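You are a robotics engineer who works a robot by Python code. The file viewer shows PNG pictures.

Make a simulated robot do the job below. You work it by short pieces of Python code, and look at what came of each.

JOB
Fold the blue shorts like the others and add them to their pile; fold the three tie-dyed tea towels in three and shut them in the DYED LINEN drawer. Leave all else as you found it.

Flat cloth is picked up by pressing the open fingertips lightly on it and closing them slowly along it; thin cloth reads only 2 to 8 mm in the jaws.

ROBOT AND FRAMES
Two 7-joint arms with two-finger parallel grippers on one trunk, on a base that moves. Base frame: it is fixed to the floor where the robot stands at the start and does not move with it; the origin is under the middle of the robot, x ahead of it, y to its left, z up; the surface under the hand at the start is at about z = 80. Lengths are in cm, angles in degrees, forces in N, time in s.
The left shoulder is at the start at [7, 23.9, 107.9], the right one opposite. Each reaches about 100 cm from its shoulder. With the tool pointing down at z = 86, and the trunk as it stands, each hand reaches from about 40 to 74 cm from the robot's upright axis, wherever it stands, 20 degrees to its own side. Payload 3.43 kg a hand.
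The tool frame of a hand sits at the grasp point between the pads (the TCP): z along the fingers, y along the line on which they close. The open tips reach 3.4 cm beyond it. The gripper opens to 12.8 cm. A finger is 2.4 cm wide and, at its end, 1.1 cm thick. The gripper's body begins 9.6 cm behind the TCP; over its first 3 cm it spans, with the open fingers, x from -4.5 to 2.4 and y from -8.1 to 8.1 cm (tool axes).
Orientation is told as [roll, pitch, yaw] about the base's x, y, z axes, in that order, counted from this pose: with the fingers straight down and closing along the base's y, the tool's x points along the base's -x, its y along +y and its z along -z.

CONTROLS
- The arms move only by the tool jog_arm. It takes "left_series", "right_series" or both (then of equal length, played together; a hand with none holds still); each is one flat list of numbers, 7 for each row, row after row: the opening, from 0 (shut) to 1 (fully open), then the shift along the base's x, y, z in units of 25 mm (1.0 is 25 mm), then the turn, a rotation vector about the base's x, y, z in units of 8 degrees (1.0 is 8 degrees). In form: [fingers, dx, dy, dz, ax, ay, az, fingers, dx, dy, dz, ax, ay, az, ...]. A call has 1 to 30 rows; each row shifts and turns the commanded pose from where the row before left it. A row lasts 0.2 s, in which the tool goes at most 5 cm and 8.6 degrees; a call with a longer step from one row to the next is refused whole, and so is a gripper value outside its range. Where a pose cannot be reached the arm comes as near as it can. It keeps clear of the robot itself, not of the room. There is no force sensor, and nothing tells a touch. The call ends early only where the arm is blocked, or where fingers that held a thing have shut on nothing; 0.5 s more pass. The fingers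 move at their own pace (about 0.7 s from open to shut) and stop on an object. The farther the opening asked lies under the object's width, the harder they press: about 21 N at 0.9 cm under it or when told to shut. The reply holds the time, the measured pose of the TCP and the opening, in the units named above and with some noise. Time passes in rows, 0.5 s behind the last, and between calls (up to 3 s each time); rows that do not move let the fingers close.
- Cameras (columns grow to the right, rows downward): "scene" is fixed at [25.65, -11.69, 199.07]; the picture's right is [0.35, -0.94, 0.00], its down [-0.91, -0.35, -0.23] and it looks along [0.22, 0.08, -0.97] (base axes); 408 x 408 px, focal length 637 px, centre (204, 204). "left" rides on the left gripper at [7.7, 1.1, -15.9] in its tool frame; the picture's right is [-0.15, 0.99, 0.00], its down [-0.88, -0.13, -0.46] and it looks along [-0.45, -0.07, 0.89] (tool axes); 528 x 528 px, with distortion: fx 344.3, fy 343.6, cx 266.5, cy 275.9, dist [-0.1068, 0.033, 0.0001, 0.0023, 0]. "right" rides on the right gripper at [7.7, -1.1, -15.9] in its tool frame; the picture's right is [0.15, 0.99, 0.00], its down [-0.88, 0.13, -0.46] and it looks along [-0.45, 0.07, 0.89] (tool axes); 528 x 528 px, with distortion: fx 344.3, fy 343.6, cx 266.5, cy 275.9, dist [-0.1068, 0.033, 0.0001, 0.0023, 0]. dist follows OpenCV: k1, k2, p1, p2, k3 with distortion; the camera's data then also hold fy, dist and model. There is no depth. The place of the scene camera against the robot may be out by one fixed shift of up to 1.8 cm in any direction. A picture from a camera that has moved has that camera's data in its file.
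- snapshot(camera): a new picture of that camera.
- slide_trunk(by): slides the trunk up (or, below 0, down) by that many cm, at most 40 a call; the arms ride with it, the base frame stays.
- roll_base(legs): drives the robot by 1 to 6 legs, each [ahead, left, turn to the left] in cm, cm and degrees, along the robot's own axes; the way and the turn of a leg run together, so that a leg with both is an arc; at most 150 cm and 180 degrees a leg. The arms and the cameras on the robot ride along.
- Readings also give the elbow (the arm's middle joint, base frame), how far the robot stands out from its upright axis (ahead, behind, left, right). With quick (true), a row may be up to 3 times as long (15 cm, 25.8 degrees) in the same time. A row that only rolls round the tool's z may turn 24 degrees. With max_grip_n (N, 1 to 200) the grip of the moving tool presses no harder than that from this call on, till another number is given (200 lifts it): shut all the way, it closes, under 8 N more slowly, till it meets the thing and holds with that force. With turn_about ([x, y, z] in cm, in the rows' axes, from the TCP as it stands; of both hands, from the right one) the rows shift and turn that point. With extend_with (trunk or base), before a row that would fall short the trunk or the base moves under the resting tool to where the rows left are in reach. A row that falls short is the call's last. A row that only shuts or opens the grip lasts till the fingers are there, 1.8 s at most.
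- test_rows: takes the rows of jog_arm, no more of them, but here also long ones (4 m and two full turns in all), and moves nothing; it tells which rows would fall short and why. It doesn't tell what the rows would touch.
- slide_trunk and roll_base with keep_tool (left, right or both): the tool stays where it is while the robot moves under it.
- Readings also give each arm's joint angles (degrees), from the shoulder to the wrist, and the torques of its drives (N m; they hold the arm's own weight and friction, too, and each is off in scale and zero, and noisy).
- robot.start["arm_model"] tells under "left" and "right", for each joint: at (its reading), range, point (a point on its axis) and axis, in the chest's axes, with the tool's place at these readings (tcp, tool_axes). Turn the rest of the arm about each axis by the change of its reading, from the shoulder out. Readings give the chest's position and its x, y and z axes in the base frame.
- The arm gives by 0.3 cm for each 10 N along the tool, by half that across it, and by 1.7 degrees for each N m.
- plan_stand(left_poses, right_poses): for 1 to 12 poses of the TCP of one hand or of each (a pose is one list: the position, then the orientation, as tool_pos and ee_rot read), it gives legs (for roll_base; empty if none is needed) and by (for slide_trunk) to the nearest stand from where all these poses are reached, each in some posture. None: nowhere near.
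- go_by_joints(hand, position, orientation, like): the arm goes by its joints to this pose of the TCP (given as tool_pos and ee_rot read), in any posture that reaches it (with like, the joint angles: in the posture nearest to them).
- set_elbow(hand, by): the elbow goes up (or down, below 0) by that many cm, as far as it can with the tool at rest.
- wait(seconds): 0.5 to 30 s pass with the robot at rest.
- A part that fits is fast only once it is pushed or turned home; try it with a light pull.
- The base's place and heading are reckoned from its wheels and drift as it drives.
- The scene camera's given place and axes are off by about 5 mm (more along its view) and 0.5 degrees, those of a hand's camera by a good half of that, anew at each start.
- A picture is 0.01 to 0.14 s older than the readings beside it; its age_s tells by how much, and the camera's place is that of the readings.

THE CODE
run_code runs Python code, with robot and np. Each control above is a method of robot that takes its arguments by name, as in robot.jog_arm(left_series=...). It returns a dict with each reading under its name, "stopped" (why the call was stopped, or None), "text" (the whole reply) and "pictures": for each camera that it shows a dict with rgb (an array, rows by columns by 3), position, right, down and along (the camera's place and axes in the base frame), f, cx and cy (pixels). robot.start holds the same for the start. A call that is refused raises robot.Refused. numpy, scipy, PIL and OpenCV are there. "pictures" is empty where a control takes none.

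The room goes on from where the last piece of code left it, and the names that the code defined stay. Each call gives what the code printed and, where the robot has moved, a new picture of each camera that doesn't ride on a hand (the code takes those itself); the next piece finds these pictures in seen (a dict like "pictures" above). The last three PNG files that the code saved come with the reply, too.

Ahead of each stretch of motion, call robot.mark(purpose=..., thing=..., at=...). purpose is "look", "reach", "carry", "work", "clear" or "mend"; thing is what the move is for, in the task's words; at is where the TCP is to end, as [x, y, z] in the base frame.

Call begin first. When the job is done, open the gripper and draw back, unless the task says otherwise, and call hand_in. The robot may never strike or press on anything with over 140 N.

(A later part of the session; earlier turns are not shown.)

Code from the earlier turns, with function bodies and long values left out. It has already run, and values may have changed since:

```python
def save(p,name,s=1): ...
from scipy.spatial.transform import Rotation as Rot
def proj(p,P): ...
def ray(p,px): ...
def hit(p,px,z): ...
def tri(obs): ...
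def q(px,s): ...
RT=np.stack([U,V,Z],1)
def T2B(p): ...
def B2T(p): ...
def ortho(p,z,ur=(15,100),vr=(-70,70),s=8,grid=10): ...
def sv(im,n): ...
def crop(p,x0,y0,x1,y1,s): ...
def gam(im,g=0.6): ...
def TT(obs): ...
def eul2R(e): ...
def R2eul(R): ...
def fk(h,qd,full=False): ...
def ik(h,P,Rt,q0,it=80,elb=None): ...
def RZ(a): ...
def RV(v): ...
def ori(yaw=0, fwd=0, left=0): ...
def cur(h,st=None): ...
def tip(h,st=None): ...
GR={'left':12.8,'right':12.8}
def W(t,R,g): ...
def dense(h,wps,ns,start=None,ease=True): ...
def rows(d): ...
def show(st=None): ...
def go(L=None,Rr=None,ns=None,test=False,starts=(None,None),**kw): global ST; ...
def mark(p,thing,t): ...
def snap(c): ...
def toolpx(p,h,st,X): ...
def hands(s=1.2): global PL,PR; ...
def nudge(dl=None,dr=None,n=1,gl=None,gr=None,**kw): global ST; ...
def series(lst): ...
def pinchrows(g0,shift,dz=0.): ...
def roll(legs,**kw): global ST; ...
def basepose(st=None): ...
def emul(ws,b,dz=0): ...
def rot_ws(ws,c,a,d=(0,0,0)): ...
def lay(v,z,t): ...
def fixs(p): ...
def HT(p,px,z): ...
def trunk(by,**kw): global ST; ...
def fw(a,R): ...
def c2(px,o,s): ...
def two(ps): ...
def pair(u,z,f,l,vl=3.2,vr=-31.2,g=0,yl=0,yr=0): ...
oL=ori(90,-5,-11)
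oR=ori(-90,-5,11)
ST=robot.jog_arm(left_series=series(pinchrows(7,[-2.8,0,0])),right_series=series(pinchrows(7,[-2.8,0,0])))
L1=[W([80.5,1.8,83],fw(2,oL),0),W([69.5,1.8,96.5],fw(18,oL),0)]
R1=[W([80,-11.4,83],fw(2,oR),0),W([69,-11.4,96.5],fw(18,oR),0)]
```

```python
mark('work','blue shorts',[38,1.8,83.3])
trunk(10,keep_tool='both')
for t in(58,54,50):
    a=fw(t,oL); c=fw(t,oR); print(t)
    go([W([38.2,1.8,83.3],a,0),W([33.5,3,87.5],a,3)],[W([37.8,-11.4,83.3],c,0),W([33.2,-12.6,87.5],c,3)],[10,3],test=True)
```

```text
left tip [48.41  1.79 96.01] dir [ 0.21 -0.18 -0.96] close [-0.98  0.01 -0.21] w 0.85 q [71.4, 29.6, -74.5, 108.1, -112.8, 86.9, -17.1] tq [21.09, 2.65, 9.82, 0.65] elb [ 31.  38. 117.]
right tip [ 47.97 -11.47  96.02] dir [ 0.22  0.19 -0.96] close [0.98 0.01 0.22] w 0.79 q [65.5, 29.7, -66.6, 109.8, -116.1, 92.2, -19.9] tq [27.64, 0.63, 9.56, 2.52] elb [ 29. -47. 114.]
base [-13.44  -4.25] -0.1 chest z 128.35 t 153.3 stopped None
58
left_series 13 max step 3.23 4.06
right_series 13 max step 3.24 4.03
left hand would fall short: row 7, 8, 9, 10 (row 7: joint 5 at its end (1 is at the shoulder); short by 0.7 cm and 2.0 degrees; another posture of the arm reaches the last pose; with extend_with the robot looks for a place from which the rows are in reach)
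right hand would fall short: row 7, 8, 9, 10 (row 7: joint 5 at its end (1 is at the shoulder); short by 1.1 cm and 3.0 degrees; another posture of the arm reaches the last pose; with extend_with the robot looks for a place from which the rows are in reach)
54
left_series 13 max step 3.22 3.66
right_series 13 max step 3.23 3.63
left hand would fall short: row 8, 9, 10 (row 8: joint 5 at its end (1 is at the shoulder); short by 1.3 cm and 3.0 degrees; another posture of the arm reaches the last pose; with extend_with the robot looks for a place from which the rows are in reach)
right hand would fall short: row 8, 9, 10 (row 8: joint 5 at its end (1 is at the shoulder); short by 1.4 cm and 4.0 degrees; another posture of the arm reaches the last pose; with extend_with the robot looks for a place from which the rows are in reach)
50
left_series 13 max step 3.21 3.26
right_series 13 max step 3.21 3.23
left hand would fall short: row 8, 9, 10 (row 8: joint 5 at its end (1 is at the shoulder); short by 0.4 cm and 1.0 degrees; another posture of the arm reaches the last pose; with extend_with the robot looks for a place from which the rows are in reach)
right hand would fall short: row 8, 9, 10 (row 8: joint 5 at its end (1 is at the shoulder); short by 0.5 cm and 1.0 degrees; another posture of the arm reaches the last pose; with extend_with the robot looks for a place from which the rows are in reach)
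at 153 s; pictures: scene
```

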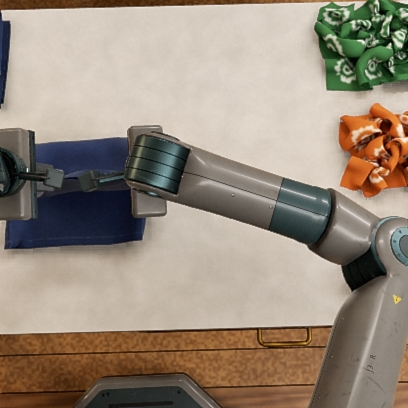

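```python
def chest(st=None):
    st=st or ST; return np.array(st['chest position']),np.array(st['chest axes']).T
def swivel(h,w,b=None,dz=0,q0=None,n=9):
    # joint angles over a range of elbow heights for a table-frame pose
    if b is not None: w=emul([w],b,dz)[0]
    c,C=chest(); P=C.T@(T2B(w[0]-3.4*w[1][:,2])-c); Rt=C.T@RT@w[1]
    out=[]
    for j3 in np.linspace(-140,-40,n):
        qd=np.array(q0 or ST[h+'_joint angles'],float); qd[2]=j3
        for k in range(200):
            p,R,pts,axs=fk(h,qd,True)
            e=np.r_[P-p,20*Rot.from_matrix(Rt@R.T).as_rotvec()]
            if np.linalg.norm(e)<.05: break
            J=np.r_[np.cross(axs,p-pts).T,20*axs.T]; J[:,2]=0
            dq=np.degrees(J.T@np.linalg.solve(J@J.T+1*np.eye(6),e)); qd+=dq*min(1,10/np.abs(dq).max())
        print(h,np.round(qd),'elbow',np.round(B2T(C@pts[3]+c)),round(np.linalg.norm(e),2))
swivel('left',W([38.2,1.8,83.3],fw(55,oL),0),n=6)
swivel('left',W(tip('left'),cur('left')[1],0),n=6)
```

```text
left [  81.   16. -140.  130. -180.   89.   48.] elbow [ 34.  29. 119.] 0.0
left [  66.   28. -120.  130. -184.   88.   26.] elbow [ 29.  37. 111.] 0.03
left [  49.   33. -100.  130. -188.   86.    7.] elbow [ 22.  40. 103.] 0.0
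left [  33.   33.  -80.  130. -190.   84.  -10.] elbow [14. 40. 97.] 0.0
left [  16.   28.  -60.  130. -192.   80.  -28.] elbow [ 6. 37. 91.] 0.0
left [   1.   16.  -40.  130. -192.   75.  -51.] elbow [-3. 30. 87.] 0.0
left [ 117.   16. -140.  107.  -86.   32.   -8.] elbow [ 32.  29. 145.] 0.0
left [ 104.   26. -120.  107.  -96.   51.   -8.] elbow [ 33.  36. 137.] 0.01
left [  90.   30. -100.  107. -103.   68.  -12.] elbow [ 32.  38. 128.] 0.01
left [  75.   30.  -80.  107. -111.   83.  -16.] elbow [ 31.  38. 119.] 0.0
left [  61.   26.  -60.  107. -120.   98.  -23.] elbow [ 29.  36. 111.] 0.0
left [  48.   16.  -40.  107. -133.  113.  -35.] elbow [ 27.  29. 102.] 0.02
at 153 s; pictures: none, as the robot has not moved
```

```python
def ok(L=None,Rr=None,ns=None):
    import io,contextlib
    f=io.StringIO()
    with contextlib.redirect_stdout(f): go(L,Rr,ns,test=True)
    return 'every row is in reach' in f.getvalue(),f.getvalue()
for t in(44,41,38,35):
    a=fw(t,oL); c=fw(t,oR)
    Lw=[W([38.4,1.8,83.0],a,0),W([38,1.8,83.6],a,3),W([33.5,2.5,87.5],fw(t-2,oL),3.5)]; Rw=[W([38,-11.4,83.0],c,0),W([37.6,-11.4,83.6],c,3),W([33.2,-12.1,87.5],fw(t-2,oR),3.5)]
    o,tx=ok(Lw,Rw,[9,3,3]); print(t,o)
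    if o: break
if o:
    go(Lw[:1],Rw[:1],[9])
    PS=snap('scene'); sv(gam(crop(PS,0,100,220,340,4.5),.5),'a.png'); hands()
else: print(tx)
```

```text
44 False
41 True
left tip [38.43  1.8  83.1 ] dir [ 0.58 -0.19 -0.79] close [-0.81  0.01 -0.59] w 0.81 q [66.5, 31.5, -109.1, 129.2, -164.2, 79.9, 17.1] tq [16.94, 2.48, 8.04, 2.37] elb [ 28.  39. 112.]
right tip [ 38.27 -11.51  83.42] dir [ 0.57  0.19 -0.8 ] close [0.81 0.01 0.58] w 0.76 q [53.5, 35.5, -92.7, 130.2, -164.2, 82.8, 3.0] tq [19.16, 2.33, 8.59, 5.6] elb [ 23. -51. 106.]
base [-13.44  -4.25] -0.1 chest z 128.47 t 156.7 stopped None
at 157 s; pictures: scene, a.png, h.png
```

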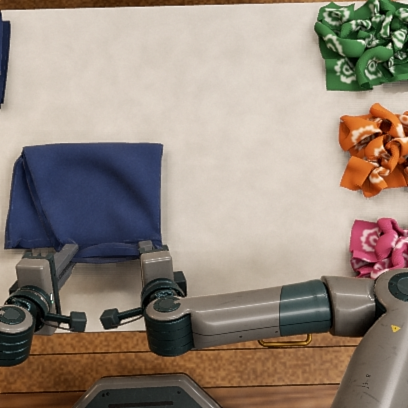

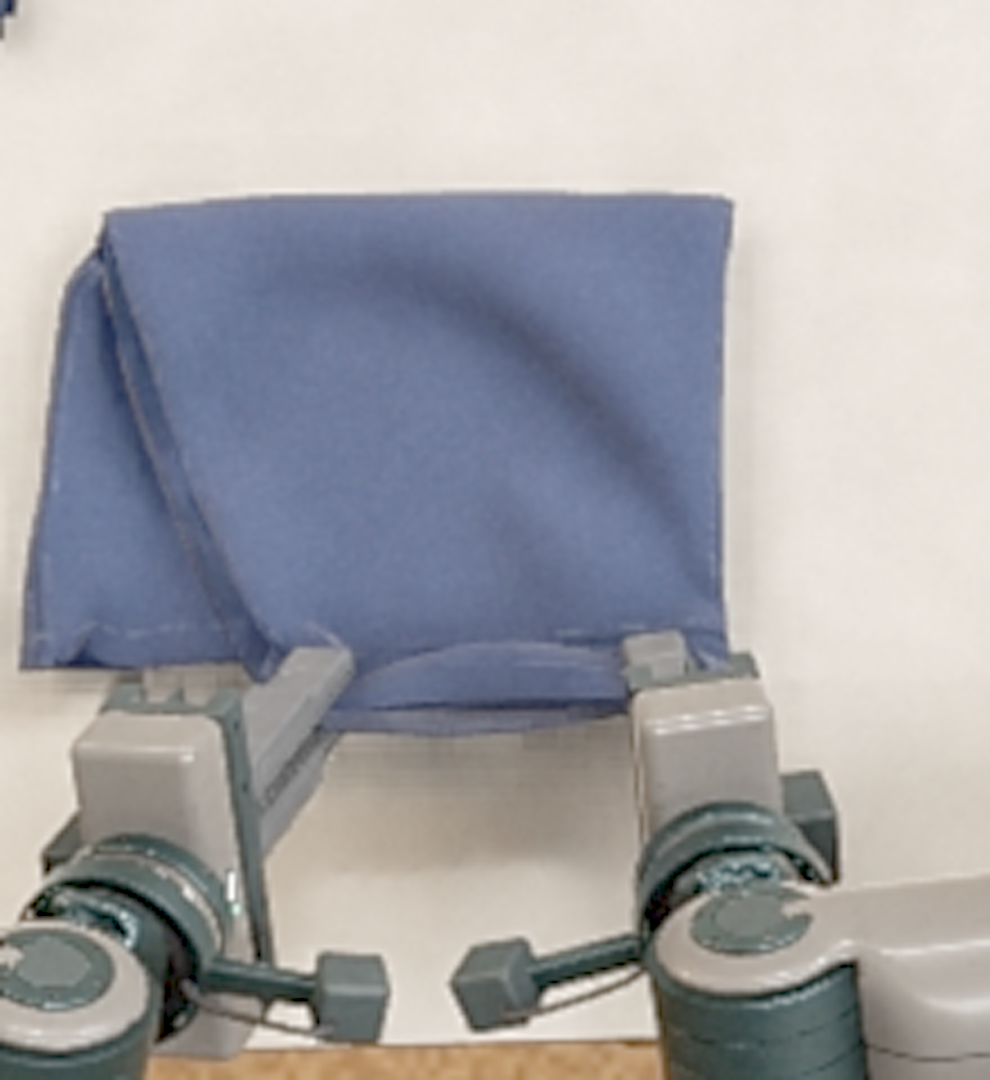

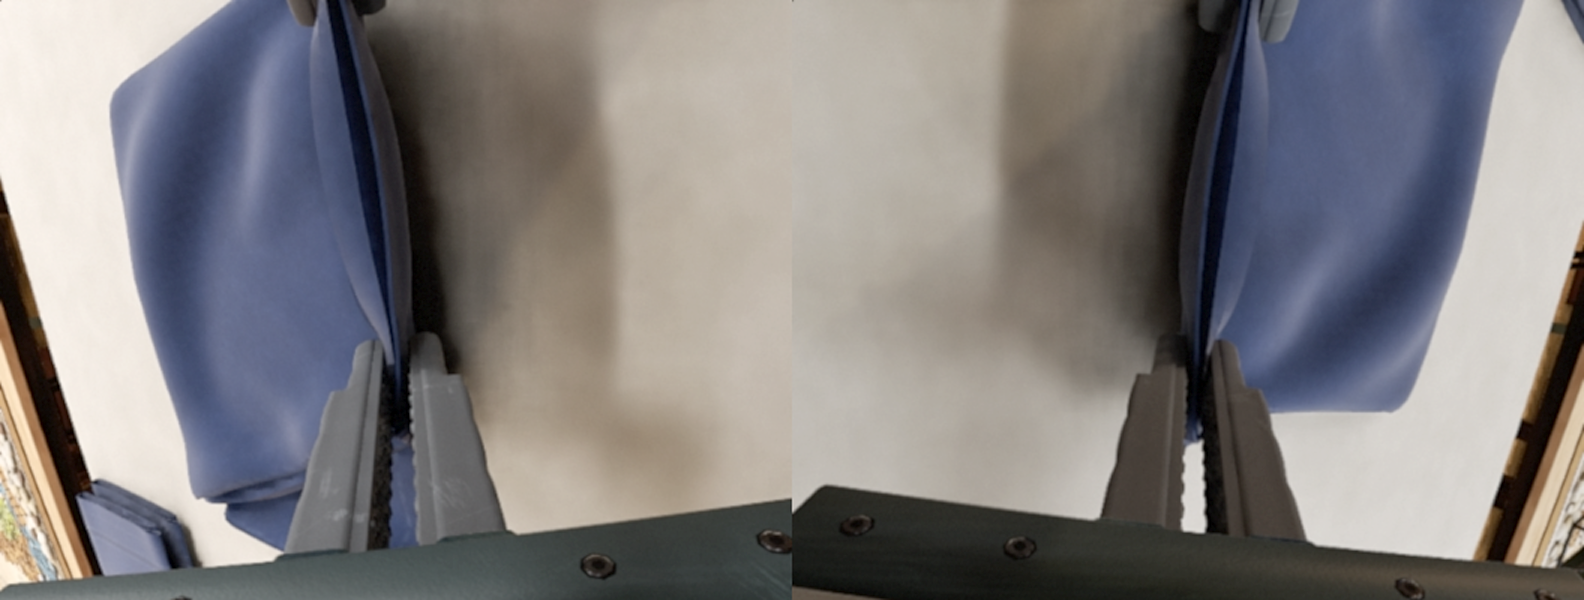

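```python
mark('clear','blue shorts',[42,10,97])
L3=Lw[1:]+[W([35,7,95],fw(22,ori(90,-5,-16)),5),W([50,14,98],ori(90,2,-18),9)]
R3=Rw[1:]+[W([35,-15,95],fw(22,ori(-90,-5,16)),5),W([50,-22,98],ori(-90,2,18),9)]
o,tx=ok(L3,R3,[3,3,4,6]); print(tx)
if o: go(L3,R3,[3,3,4,6])
hands()
PS=snap('scene'); sv(gam(ortho(fixs(PS),81.5,ur=(24,70),vr=(-22,20),s=18,grid=5),.5),'a.png')
sv(gam(np.concatenate([ortho(PL,81.5,ur=(28,68),vr=(-20,22),s=16,grid=5),ortho(PR,81.5,ur=(28,68),vr=(-20,22),s=16,grid=5)],1),.6),'b.png')
```

```text
left_series 16 max step 3.98 4.43
right_series 16 max step 4.0 4.43
every row is in reach

left tip [50.07 14.06 98.03] dir [ 0.03 -0.31 -0.95] close [-1.   -0.01 -0.03] w 9.0 q [88.7, 44.9, -95.1, 98.5, -82.3, 68.3, -38.4] tq [21.01, 1.66, 10.28, -0.91] elb [ 26.  48. 128.]
right tip [ 50.05 -22.04  97.86] dir [ 0.03  0.31 -0.95] close [ 1.   -0.    0.03] w 8.95 q [95.9, 43.0, -106.2, 98.4, -77.7, 61.7, -39.4] tq [27.47, -3.79, 11.53, -0.33] elb [ 27. -55. 131.]
base [-13.44  -4.25] -0.1 chest z 128.52 t 161.1 stopped None
at 161 s; pictures: scene, h.png, a.png, b.png
```

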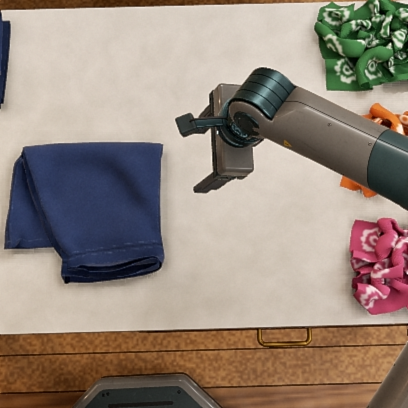

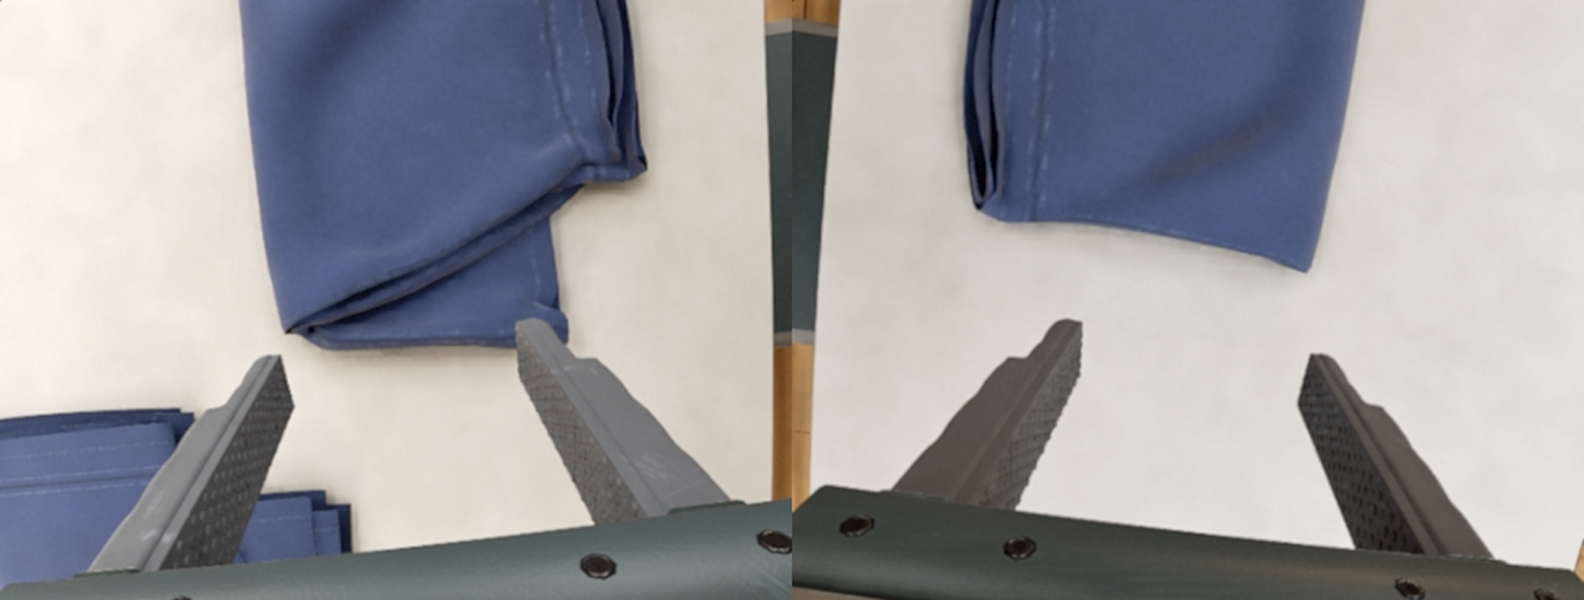

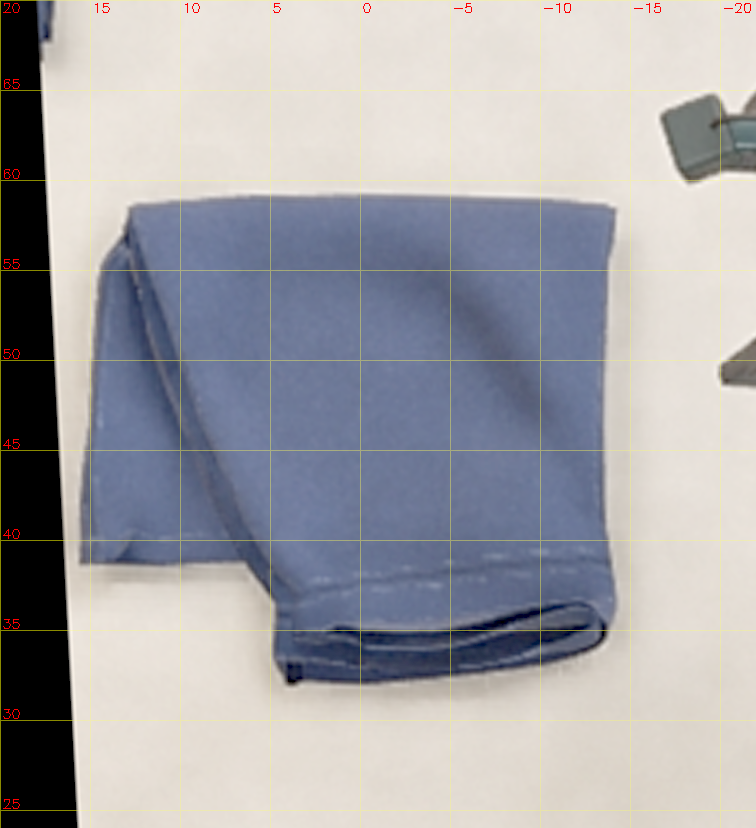

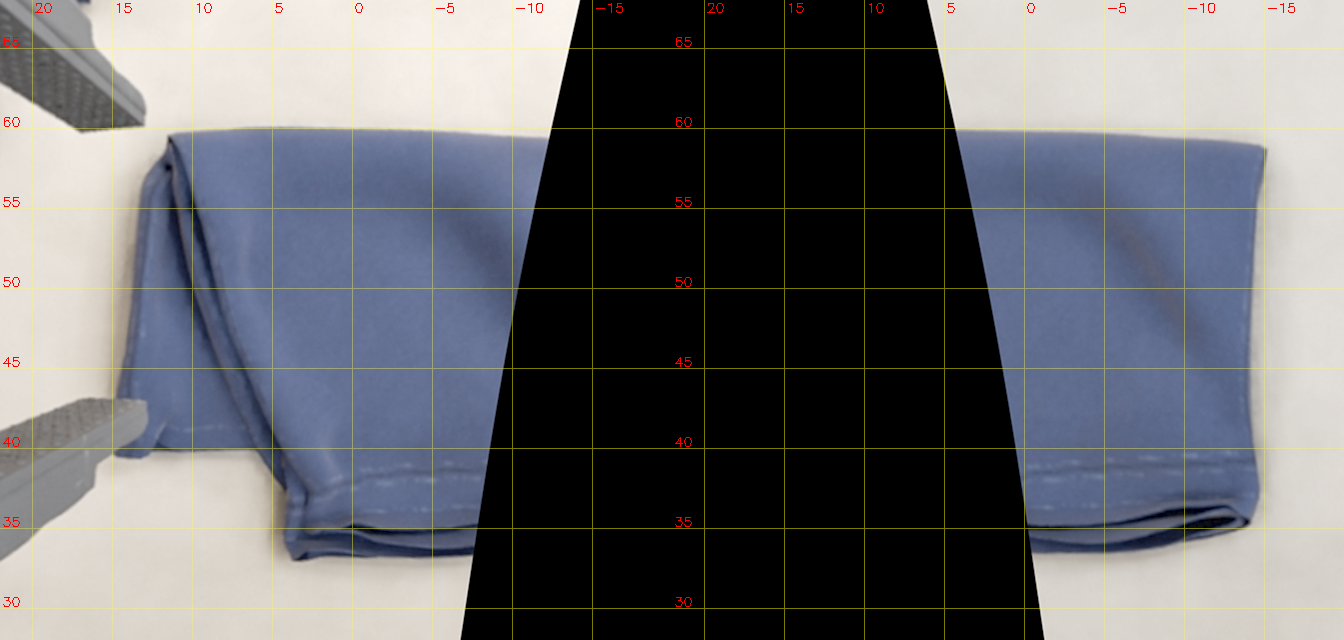

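```python
def leg_to(b):
    c=basepose(); d=RZ(-c[2])@[b[0]-c[0],b[1]-c[1],0]; th=np.radians(b[2]-c[2])
    if abs(th)<1e-3: return [float(d[0]),float(d[1]),float(b[2]-c[2])]
    Vm=np.array([[np.sin(th),-(1-np.cos(th))],[1-np.cos(th),np.sin(th)]])/th
    x=np.linalg.solve(Vm,d[:2]); return [float(x[0]),float(x[1]),float(b[2]-c[2])]
oL=fw(-7,ori(90,0,-28)); oR=fw(-7,ori(-90,0,-14))
def pk(ul,vl,z,a,t,lr=14,g=0):
    Rm=RZ(a); l=np.array([ul,vl,z])
    return W(l,Rm@fw(-t,ori(90,0,-28-(lr-14))),g),W(l+Rm@[0,-19.5,0],Rm@fw(-t,ori(-90,0,-lr)),g)
b1=(0,0,35); b2=(0,22,35); dz=-16
g=[pk(57,8.5,86,0,7,g=7),pk(57,8.5,81,0,7,g=7),pk(56,8.5,83,10,15),pk(61,8.5,84,50,22,18),pk(64.1,12,87,90,28,22)]
f=[pk(64.1,34,87,90,28,22),pk(64.1,38.6,86,90,42,24),pk(64.1,42.5,90,90,42,24)]
Lw,Rw=two(g); L2,R2=two(f)
print(ok(emul(Lw,b1,dz)+emul(L2,b2,dz),emul(Rw,b1,dz)+emul(R2,b2,dz),[8,1,2,5,6,1,3,2])[1])
print(leg_to(b1))
```

```text
left_series 28 max step 10.22 8.4
right_series 28 max step 7.41 8.4
every row is in reach

[14.318428296287236, 0.020669262176551965, 35.099999999999994]
at 161 s; pictures: scene
```

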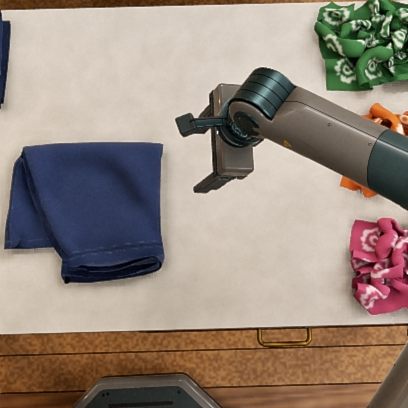

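```python
dz=-11
print(ok(emul(Lw,b1,dz)+emul(L2,b2,dz),emul(Rw,b1,dz)+emul(R2,b2,dz),[8,1,2,5,6,1,3,2])[1])
mark('reach','blue shorts',[57,8.5,86.5])
roll([leg_to(b1)],keep_tool='both')
if not ST['stopped']:
    trunk(-11)
    a,b=pk(57,8.5,86.5,0,7,g=7.5)
    print(ok([a],[b],[6])[1]); go([a],[b],[6]); hands()
    sv(gam(np.concatenate([ortho(PL,82,ur=(44,74),vr=(-8,28),s=18,grid=2),ortho(PR,82,ur=(44,74),vr=(-24,10),s=18,grid=2)],1),.6),'b.png')
```

```text
left_series 28 max step 10.14 8.4
right_series 28 max step 7.27 8.4
every row is in reach

left tip [50.27 13.48 97.92] dir [ 0.03 -0.31 -0.95] close [-1.    0.   -0.03] w 9.0 q [87.6, 4.4, -94.3, 94.6, -83.7, 69.6, -36.6] tq [22.7, -0.22, 10.35, -1.04] elb [ 28.  48. 126.]
right tip [ 49.88 -22.55  97.79] dir [ 0.03  0.31 -0.95] close [ 1.   -0.01  0.03] w 8.95 q [101.4, 117.6, -106.7, 140.3, -90.5, 73.4, -33.0] tq [-1.81, -5.19, 8.47, 2.2] elb [ 28. -58. 124.]
base [0.05 0.13] 34.3 chest z 128.46 t 167.0 stopped None
left tip [50.27 13.49 86.96] dir [ 0.03 -0.31 -0.95] close [-1.    0.   -0.03] w 9.0 q [87.6, 4.4, -94.4, 94.5, -83.7, 69.6, -36.7] tq [21.46, 0.06, 10.36, -1.34] elb [ 28.  48. 116.]
right tip [ 49.83 -22.55  86.86] dir [ 0.04  0.31 -0.95] close [ 1.   -0.01  0.03] w 8.95 q [101.6, 117.6, -106.8, 140.3, -90.5, 73.5, -33.0] tq [-2.37, -6.2, 9.55, 1.68] elb [ 28. -58. 113.]
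base [0.05 0.13] 34.3 chest z 117.51 t 169.0 stopped None
left_series 6 max step 1.42 2.21
right_series 6 max step 2.59 5.56
every row is in reach

left tip [56.92  8.52 86.51] dir [-0.11 -0.47 -0.87] close [-0.99  0.01  0.12] w 7.4 q [81.9, -7.2, -89.2, 66.7, -71.6, 76.1, -52.7] tq [23.81, -0.77, 9.78, 0.35] elb [ 31.  40. 112.]
right tip [ 56.97 -11.    86.6 ] dir [-0.12 -0.24 -0.96] close [ 0.99 -0.   -0.12] w 7.45 q [98.3, 68.9, -108.6, 124.3, -87.1, 93.4, -1.5] tq [18.79, -4.34, 9.17, 1.31] elb [ 56. -38. 119.]
base [0.05 0.13] 34.3 chest z 117.64 t 172.1 stopped None
at 172 s; pictures: scene, h.png, b.png
```

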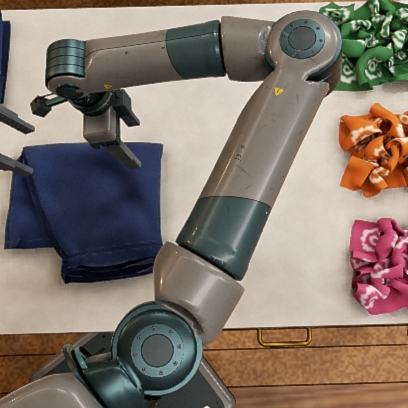

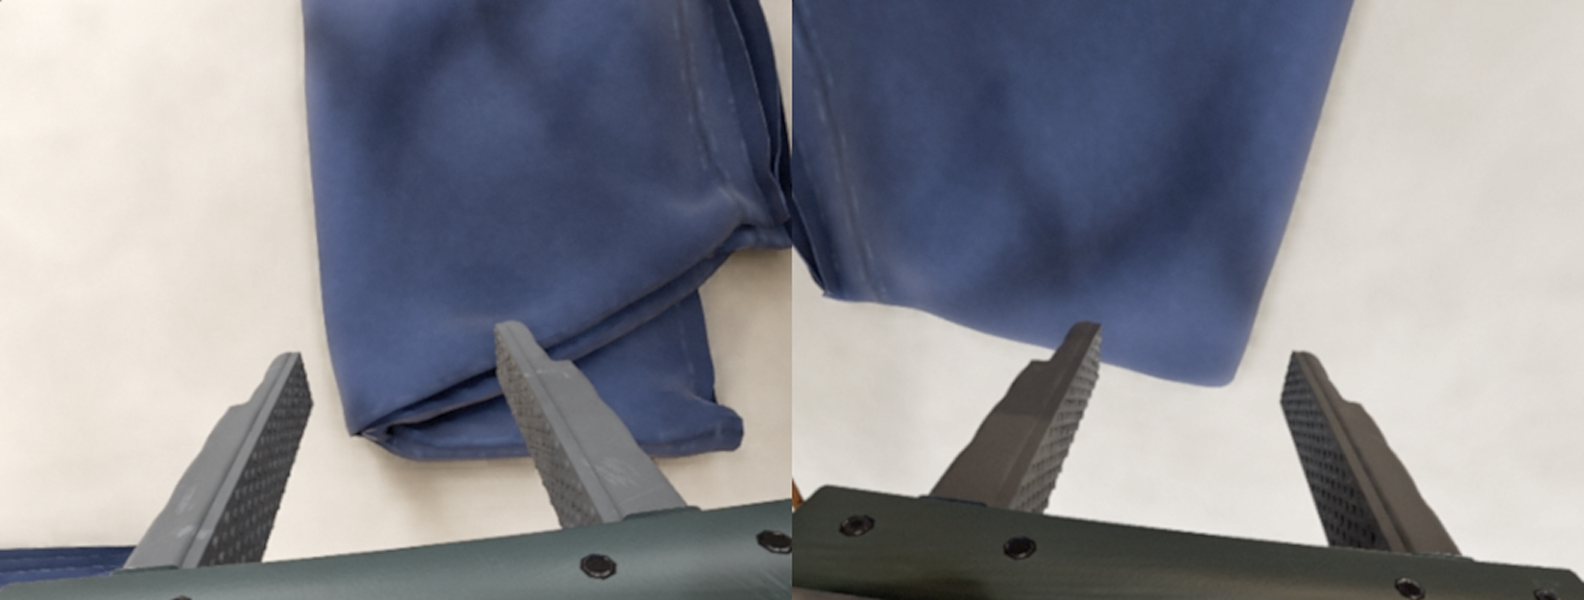

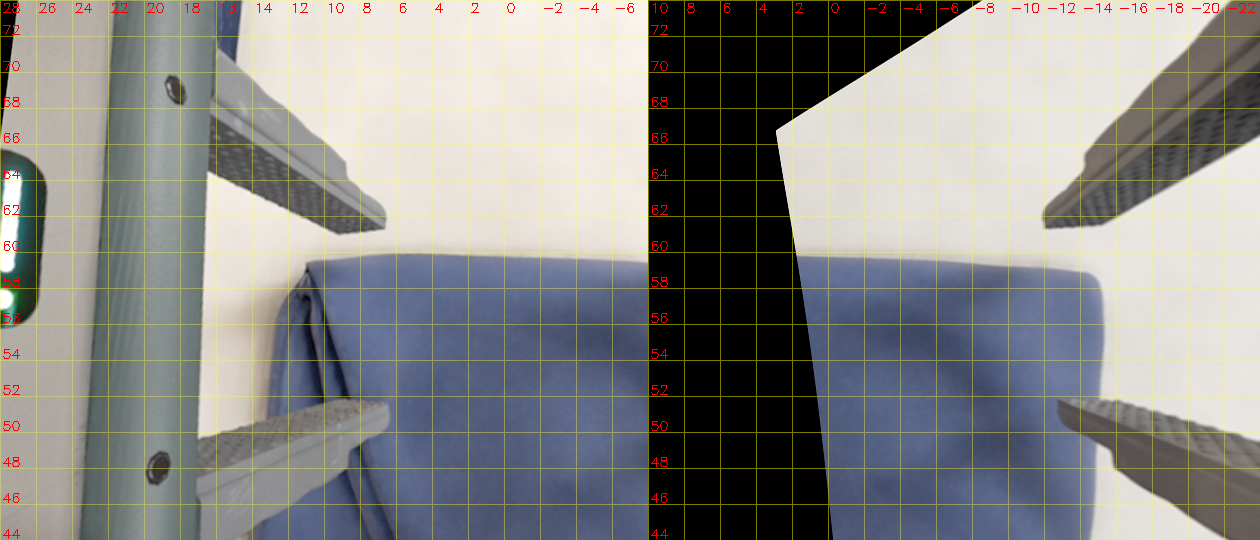

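```python
go([W([56.7,6.5,83],oL,7.5),W([56.7,6.5,80.9],oL,7.5)],[W([56.1,-12,82.8],oR,7.5),W([56.1,-12,80.65],oR,7.5)],[3,3]); hands()
```

```text
left tip [56.67  6.47 81.1 ] dir [-0.1  -0.47 -0.88] close [-0.99 -0.    0.12] w 7.38 q [77.6, -9.2, -92.0, 65.1, -74.9, 72.2, -53.0] tq [20.31, -2.14, 7.95, -0.28] elb [ 32.  38. 109.]
right tip [ 56.07 -12.01  80.8 ] dir [-0.11 -0.24 -0.96] close [ 0.99 -0.   -0.12] w 7.45 q [91.4, 69.1, -110.7, 124.4, -94.1, 87.8, -0.6] tq [14.17, -2.83, 7.41, 2.19] elb [ 56. -38. 117.]
base [0.05 0.13] 34.3 chest z 117.67 t 173.9 stopped None
at 174 s; pictures: scene, h.png
```

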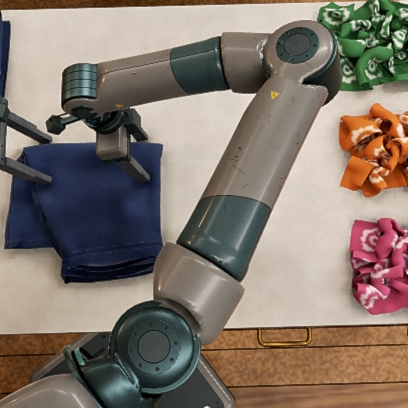

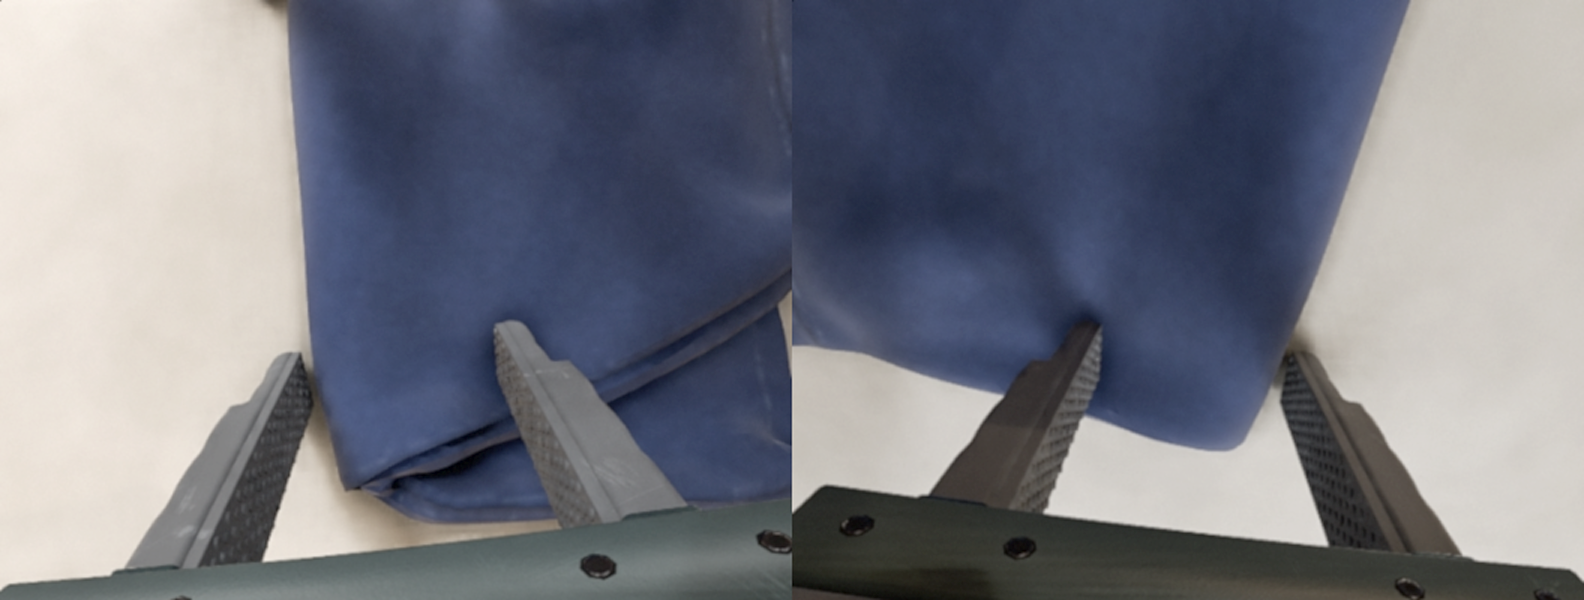

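```python
mark('carry','blue shorts',[64,12,87])
ST=robot.jog_arm(left_series=series(pinchrows(7.5,[-2.6,0,.1])),right_series=series(pinchrows(7.5,[-2.6,0,.1]))); GR.update(left=0,right=0); show(); hands()
```

```text
left tip [54.06  6.31 81.46] dir [-0.1  -0.47 -0.88] close [-0.99 -0.    0.11] w 1.33 q [77.9, -5.9, -92.6, 73.3, -76.2, 70.1, -48.0] tq [19.11, 0.56, 5.39, 0.15] elb [ 31.  41. 109.]
right tip [ 53.57 -11.86  81.19] dir [-0.11 -0.24 -0.96] close [ 0.99  0.01 -0.12] w 1.46 q [91.0, 69.4, -110.2, 128.9, -94.6, 88.2, 3.1] tq [11.32, -0.94, 4.69, 3.25] elb [ 56. -38. 117.]
base [0.06 0.14] 34.3 chest z 117.65 t 177.2 stopped None
at 178 s; pictures: scene, h.png
```

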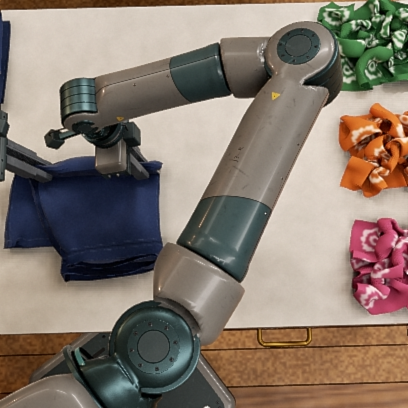

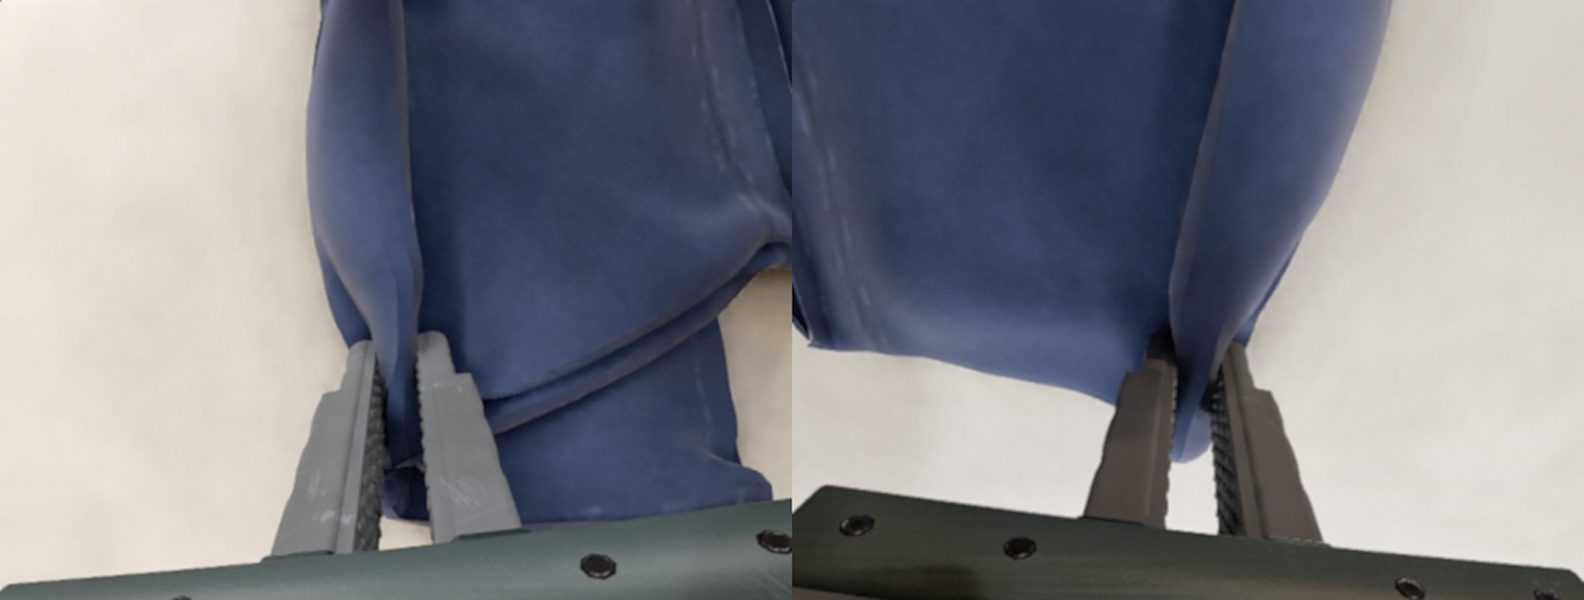

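```python
def pk(ul,vl,z,a,t,lr=14,g=0,sep=18.1):
    Rm=RZ(a); l=np.array([ul,vl,z])
    return W(l,Rm@fw(-t,ori(90,0,-28-(lr-14)*.6)),g),W(l+Rm@[0,-sep,0],Rm@fw(-t,ori(-90,0,-lr)),g)
Lw,Rw=two([pk(55,5.8,83.2,8,15),pk(60,4.5,83.8,48,24,18),pk(65,6,85,82,30,22),pk(66.1,9,87.5,90,32,22)])
o,tx=ok(Lw,Rw,[3,9,8,4]); print(tx)
if o: go(Lw,Rw,[3,9,8,4])
hands()
sv(gam(np.concatenate([ortho(PL,81.5,ur=(52,92),vr=(-22,30),s=14,grid=5),ortho(PR,81.5,ur=(52,92),vr=(-22,30),s=14,grid=5)],1),.6),'b.png')
```

```text
left_series 24 max step 1.19 4.64
right_series 24 max step 1.97 4.71
every row is in reach

left tip [66.03  9.04 87.08] dir [ 0.54 -0.45 -0.71] close [ 0.   -0.84  0.54] w 1.13 q [83.8, 1.1, -99.0, 88.1, -112.0, 38.0, 72.2] tq [22.64, -0.27, 11.11, -0.2] elb [ 29.  46. 112.]
right tip [84.09  8.78 87.03] dir [ 0.38 -0.49 -0.78] close [ 0.01  0.85 -0.53] w 1.15 q [95.3, 27.3, -116.2, 70.0, -107.1, 93.9, -107.7] tq [33.92, -2.46, 8.98, -1.12] elb [ 61.  -8. 120.]
base [0.05 0.13] 34.3 chest z 117.53 t 184.6 stopped None
at 185 s; pictures: scene, h.png, b.png
```

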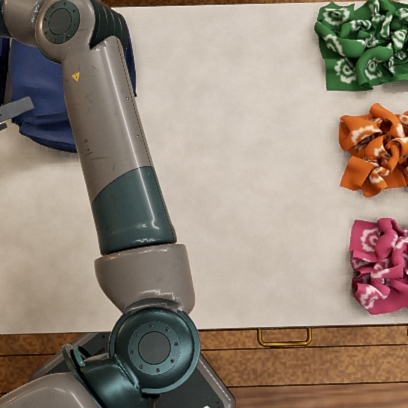

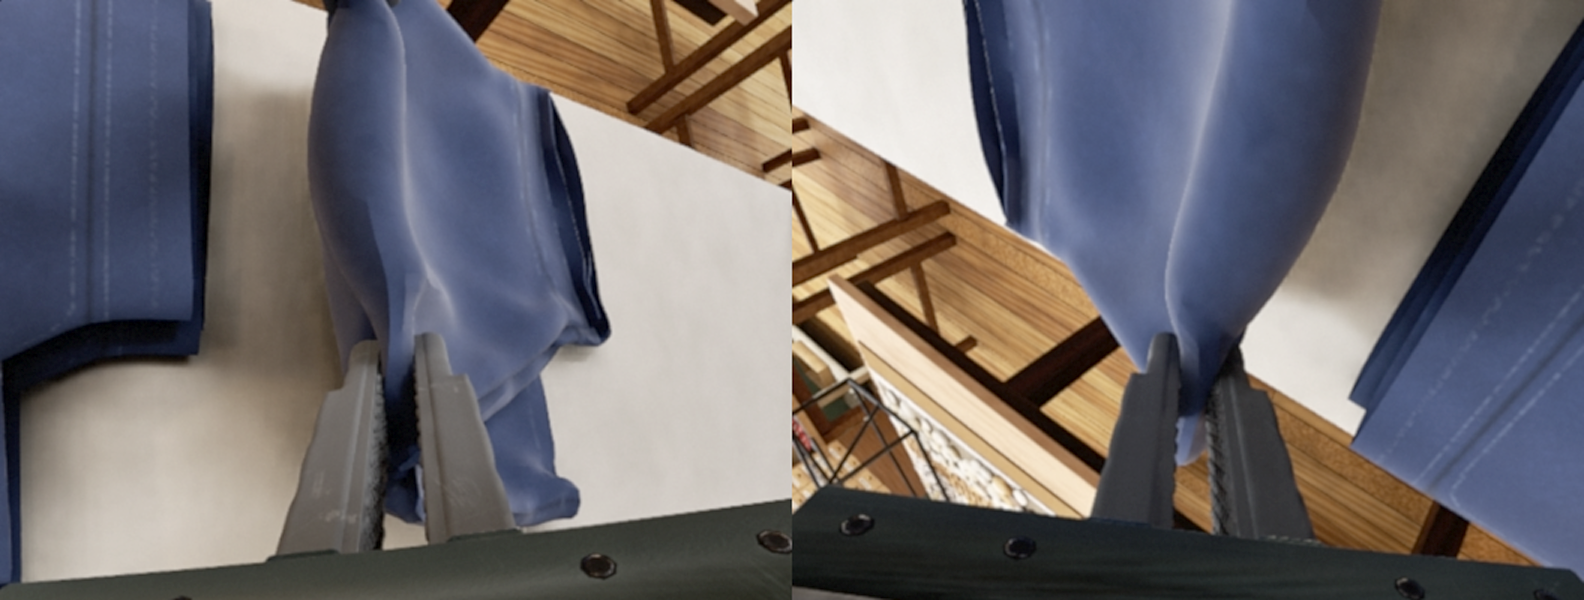

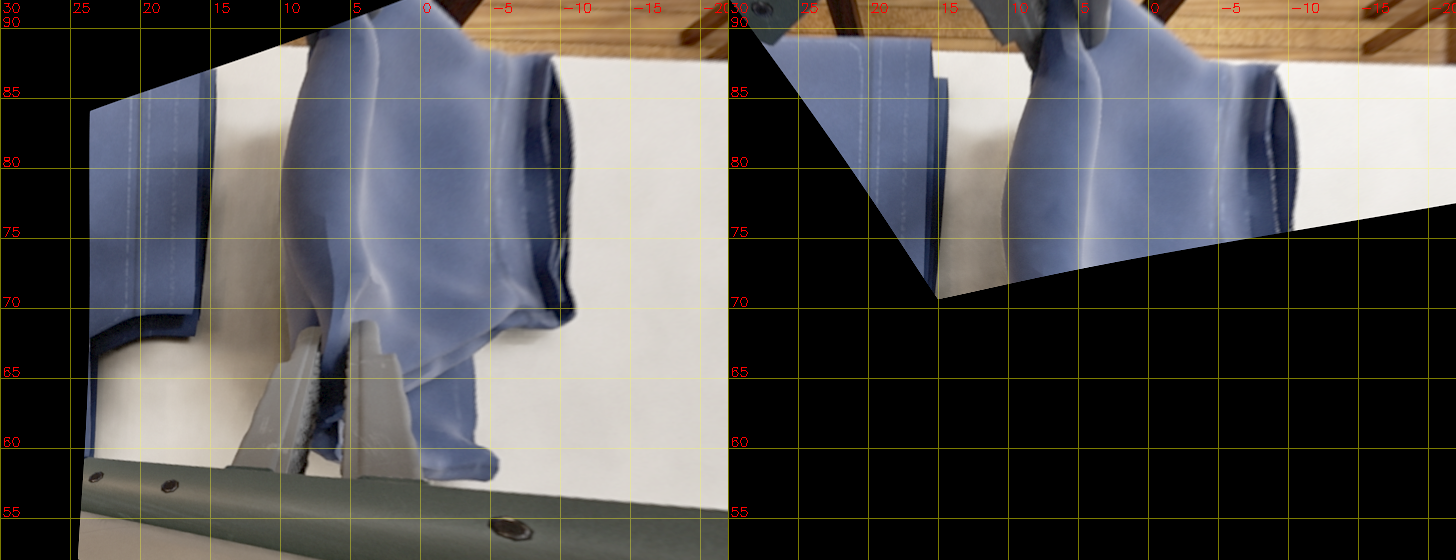

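```python
mark('carry','blue shorts',[66,37.4,86])
a,b=pk(66.1,10.5,89.3,90,32,22); go([a],[b],[2])
c=basepose(); roll([leg_to((c[0],c[1]+21,c[2]))]); hands()
sv(gam(np.concatenate([ortho(PL,83,ur=(50,92),vr=(0,52),s=14,grid=5),ortho(PR,83,ur=(50,92),vr=(0,52),s=14,grid=5)],1),.6),'b.png')
```

```text
left tip [66.14 10.58 89.23] dir [ 0.54 -0.44 -0.72] close [ 0.   -0.85  0.53] w 1.13 q [87.1, 2.5, -99.1, 89.0, -107.9, 38.1, 70.4] tq [23.25, 0.86, 11.41, -0.74] elb [ 28.  47. 114.]
right tip [84.18 10.5  89.3 ] dir [ 0.38 -0.49 -0.79] close [-0.    0.85 -0.53] w 1.15 q [96.9, 25.6, -115.4, 68.0, -105.8, 95.5, -109.8] tq [34.02, -2.44, 8.98, -2.44] elb [ 61.  -6. 121.]
base [0.05 0.13] 34.3 chest z 117.2 t 185.9 stopped None
left tip [66.15 31.09 89.26] dir [ 0.54 -0.45 -0.71] close [-0.01 -0.85  0.53] w 1.13 q [87.0, 2.5, -99.1, 89.2, -108.6, 38.0, 70.7] tq [22.72, 0.79, 11.35, -0.37] elb [ 29.  68. 114.]
right tip [84.22 31.03 89.32] dir [ 0.37 -0.49 -0.79] close [ 0.    0.85 -0.53] w 1.15 q [96.8, 25.4, -115.4, 67.7, -105.8, 95.6, -109.9] tq [33.36, -3.4, 8.54, -2.63] elb [ 61.  14. 121.]
base [ 0.24 20.94] 34.1 chest z 117.2 t 188.3 stopped None
at 188 s; pictures: scene, h.png, b.png
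```

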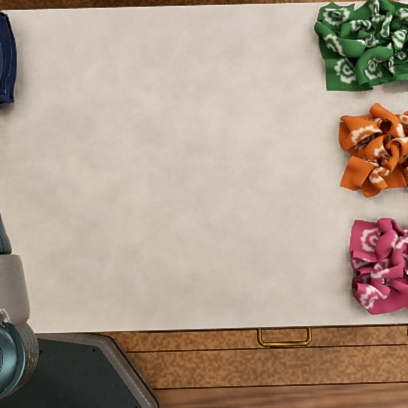

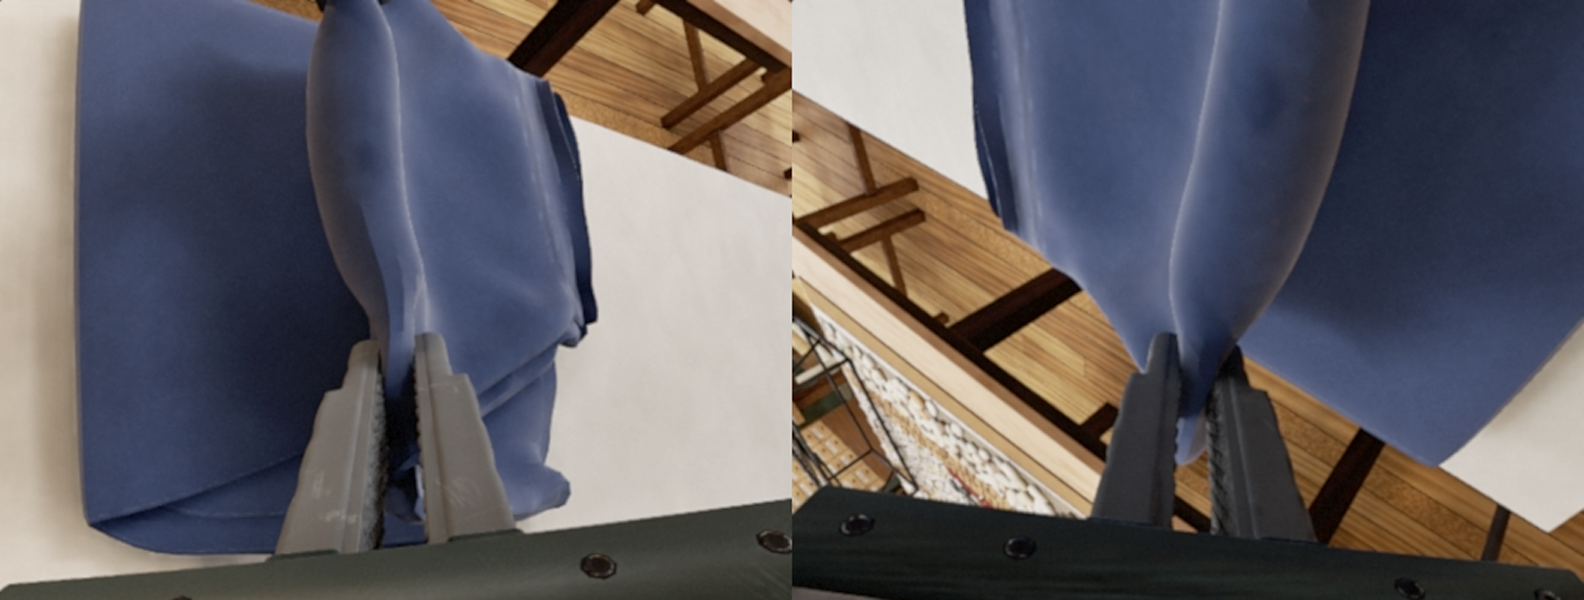

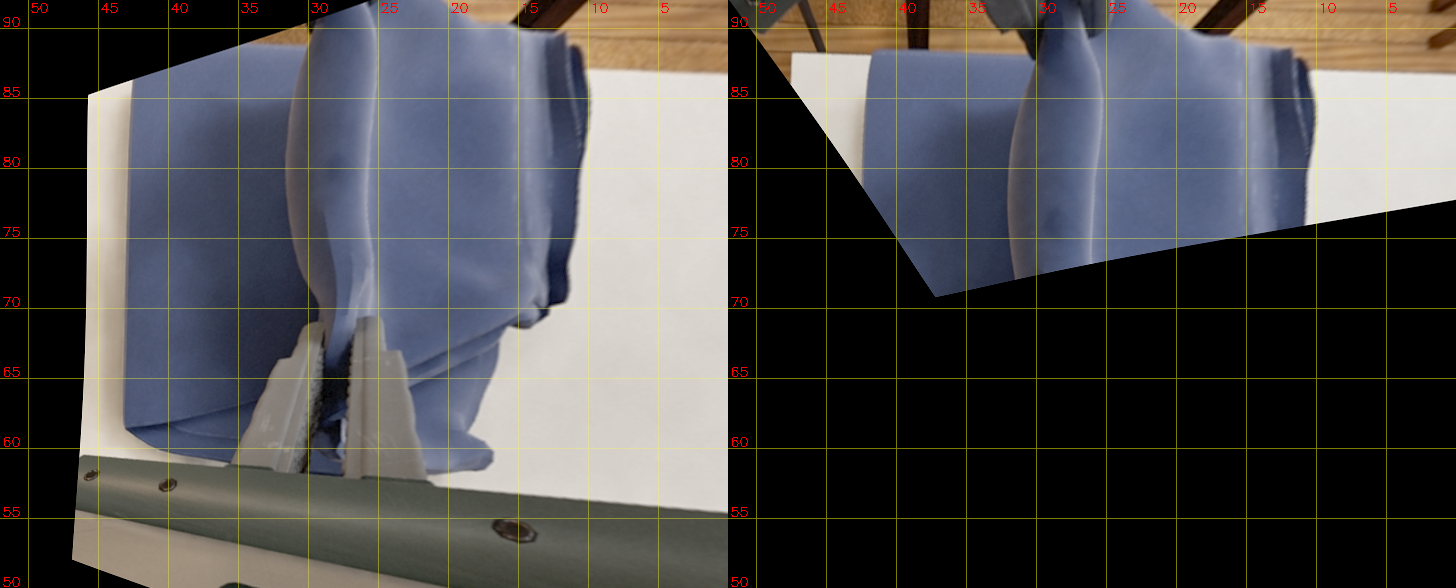

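```python
for t,lr in[(55,24),(52,28),(48,28),(44,28)]:
    Lw,Rw=two([pk(66.2,35,88,90,(32+t)/2,lr),pk(66.3,37.3,85.5,90,t,lr),pk(66.3,37.4,86.2,90,t,lr,g=4),pk(64.5,42.5,90,90,t-3,lr+2,g=4.5)])
    o,tx=ok(Lw,Rw,[4,4,3,4]); print(t,lr,o)
    if o: break
if o:
    go(Lw[:2],Rw[:2],[4,4]); hands()
    sv(gam(np.concatenate([ortho(PL,84,ur=(50,92),vr=(5,55),s=14,grid=5),ortho(PR,84,ur=(50,92),vr=(5,55),s=14,grid=5)],1),.6),'b.png')
else: print(tx)
```

```text
55 24 False
52 28 True
left tip [66.28 37.38 85.49] dir [ 0.59 -0.64 -0.5 ] close [ 0.   -0.62  0.79] w 1.13 q [74.3, 13.1, -94.8, 85.1, -87.7, 21.3, 45.4] tq [23.17, -0.19, 10.45, 0.96] elb [ 22.  73. 106.]
right tip [84.4  37.41 85.57] dir [ 0.47 -0.69 -0.54] close [ 0.    0.62 -0.79] w 1.13 q [86.2, 3.6, -124.0, 37.3, -111.7, 99.3, -123.6] tq [36.78, -0.55, 5.56, -2.85] elb [ 54.  29. 113.]
base [ 0.24 20.94] 34.1 chest z 117.29 t 191.2 stopped None
at 191 s; pictures: scene, h.png, b.png
```

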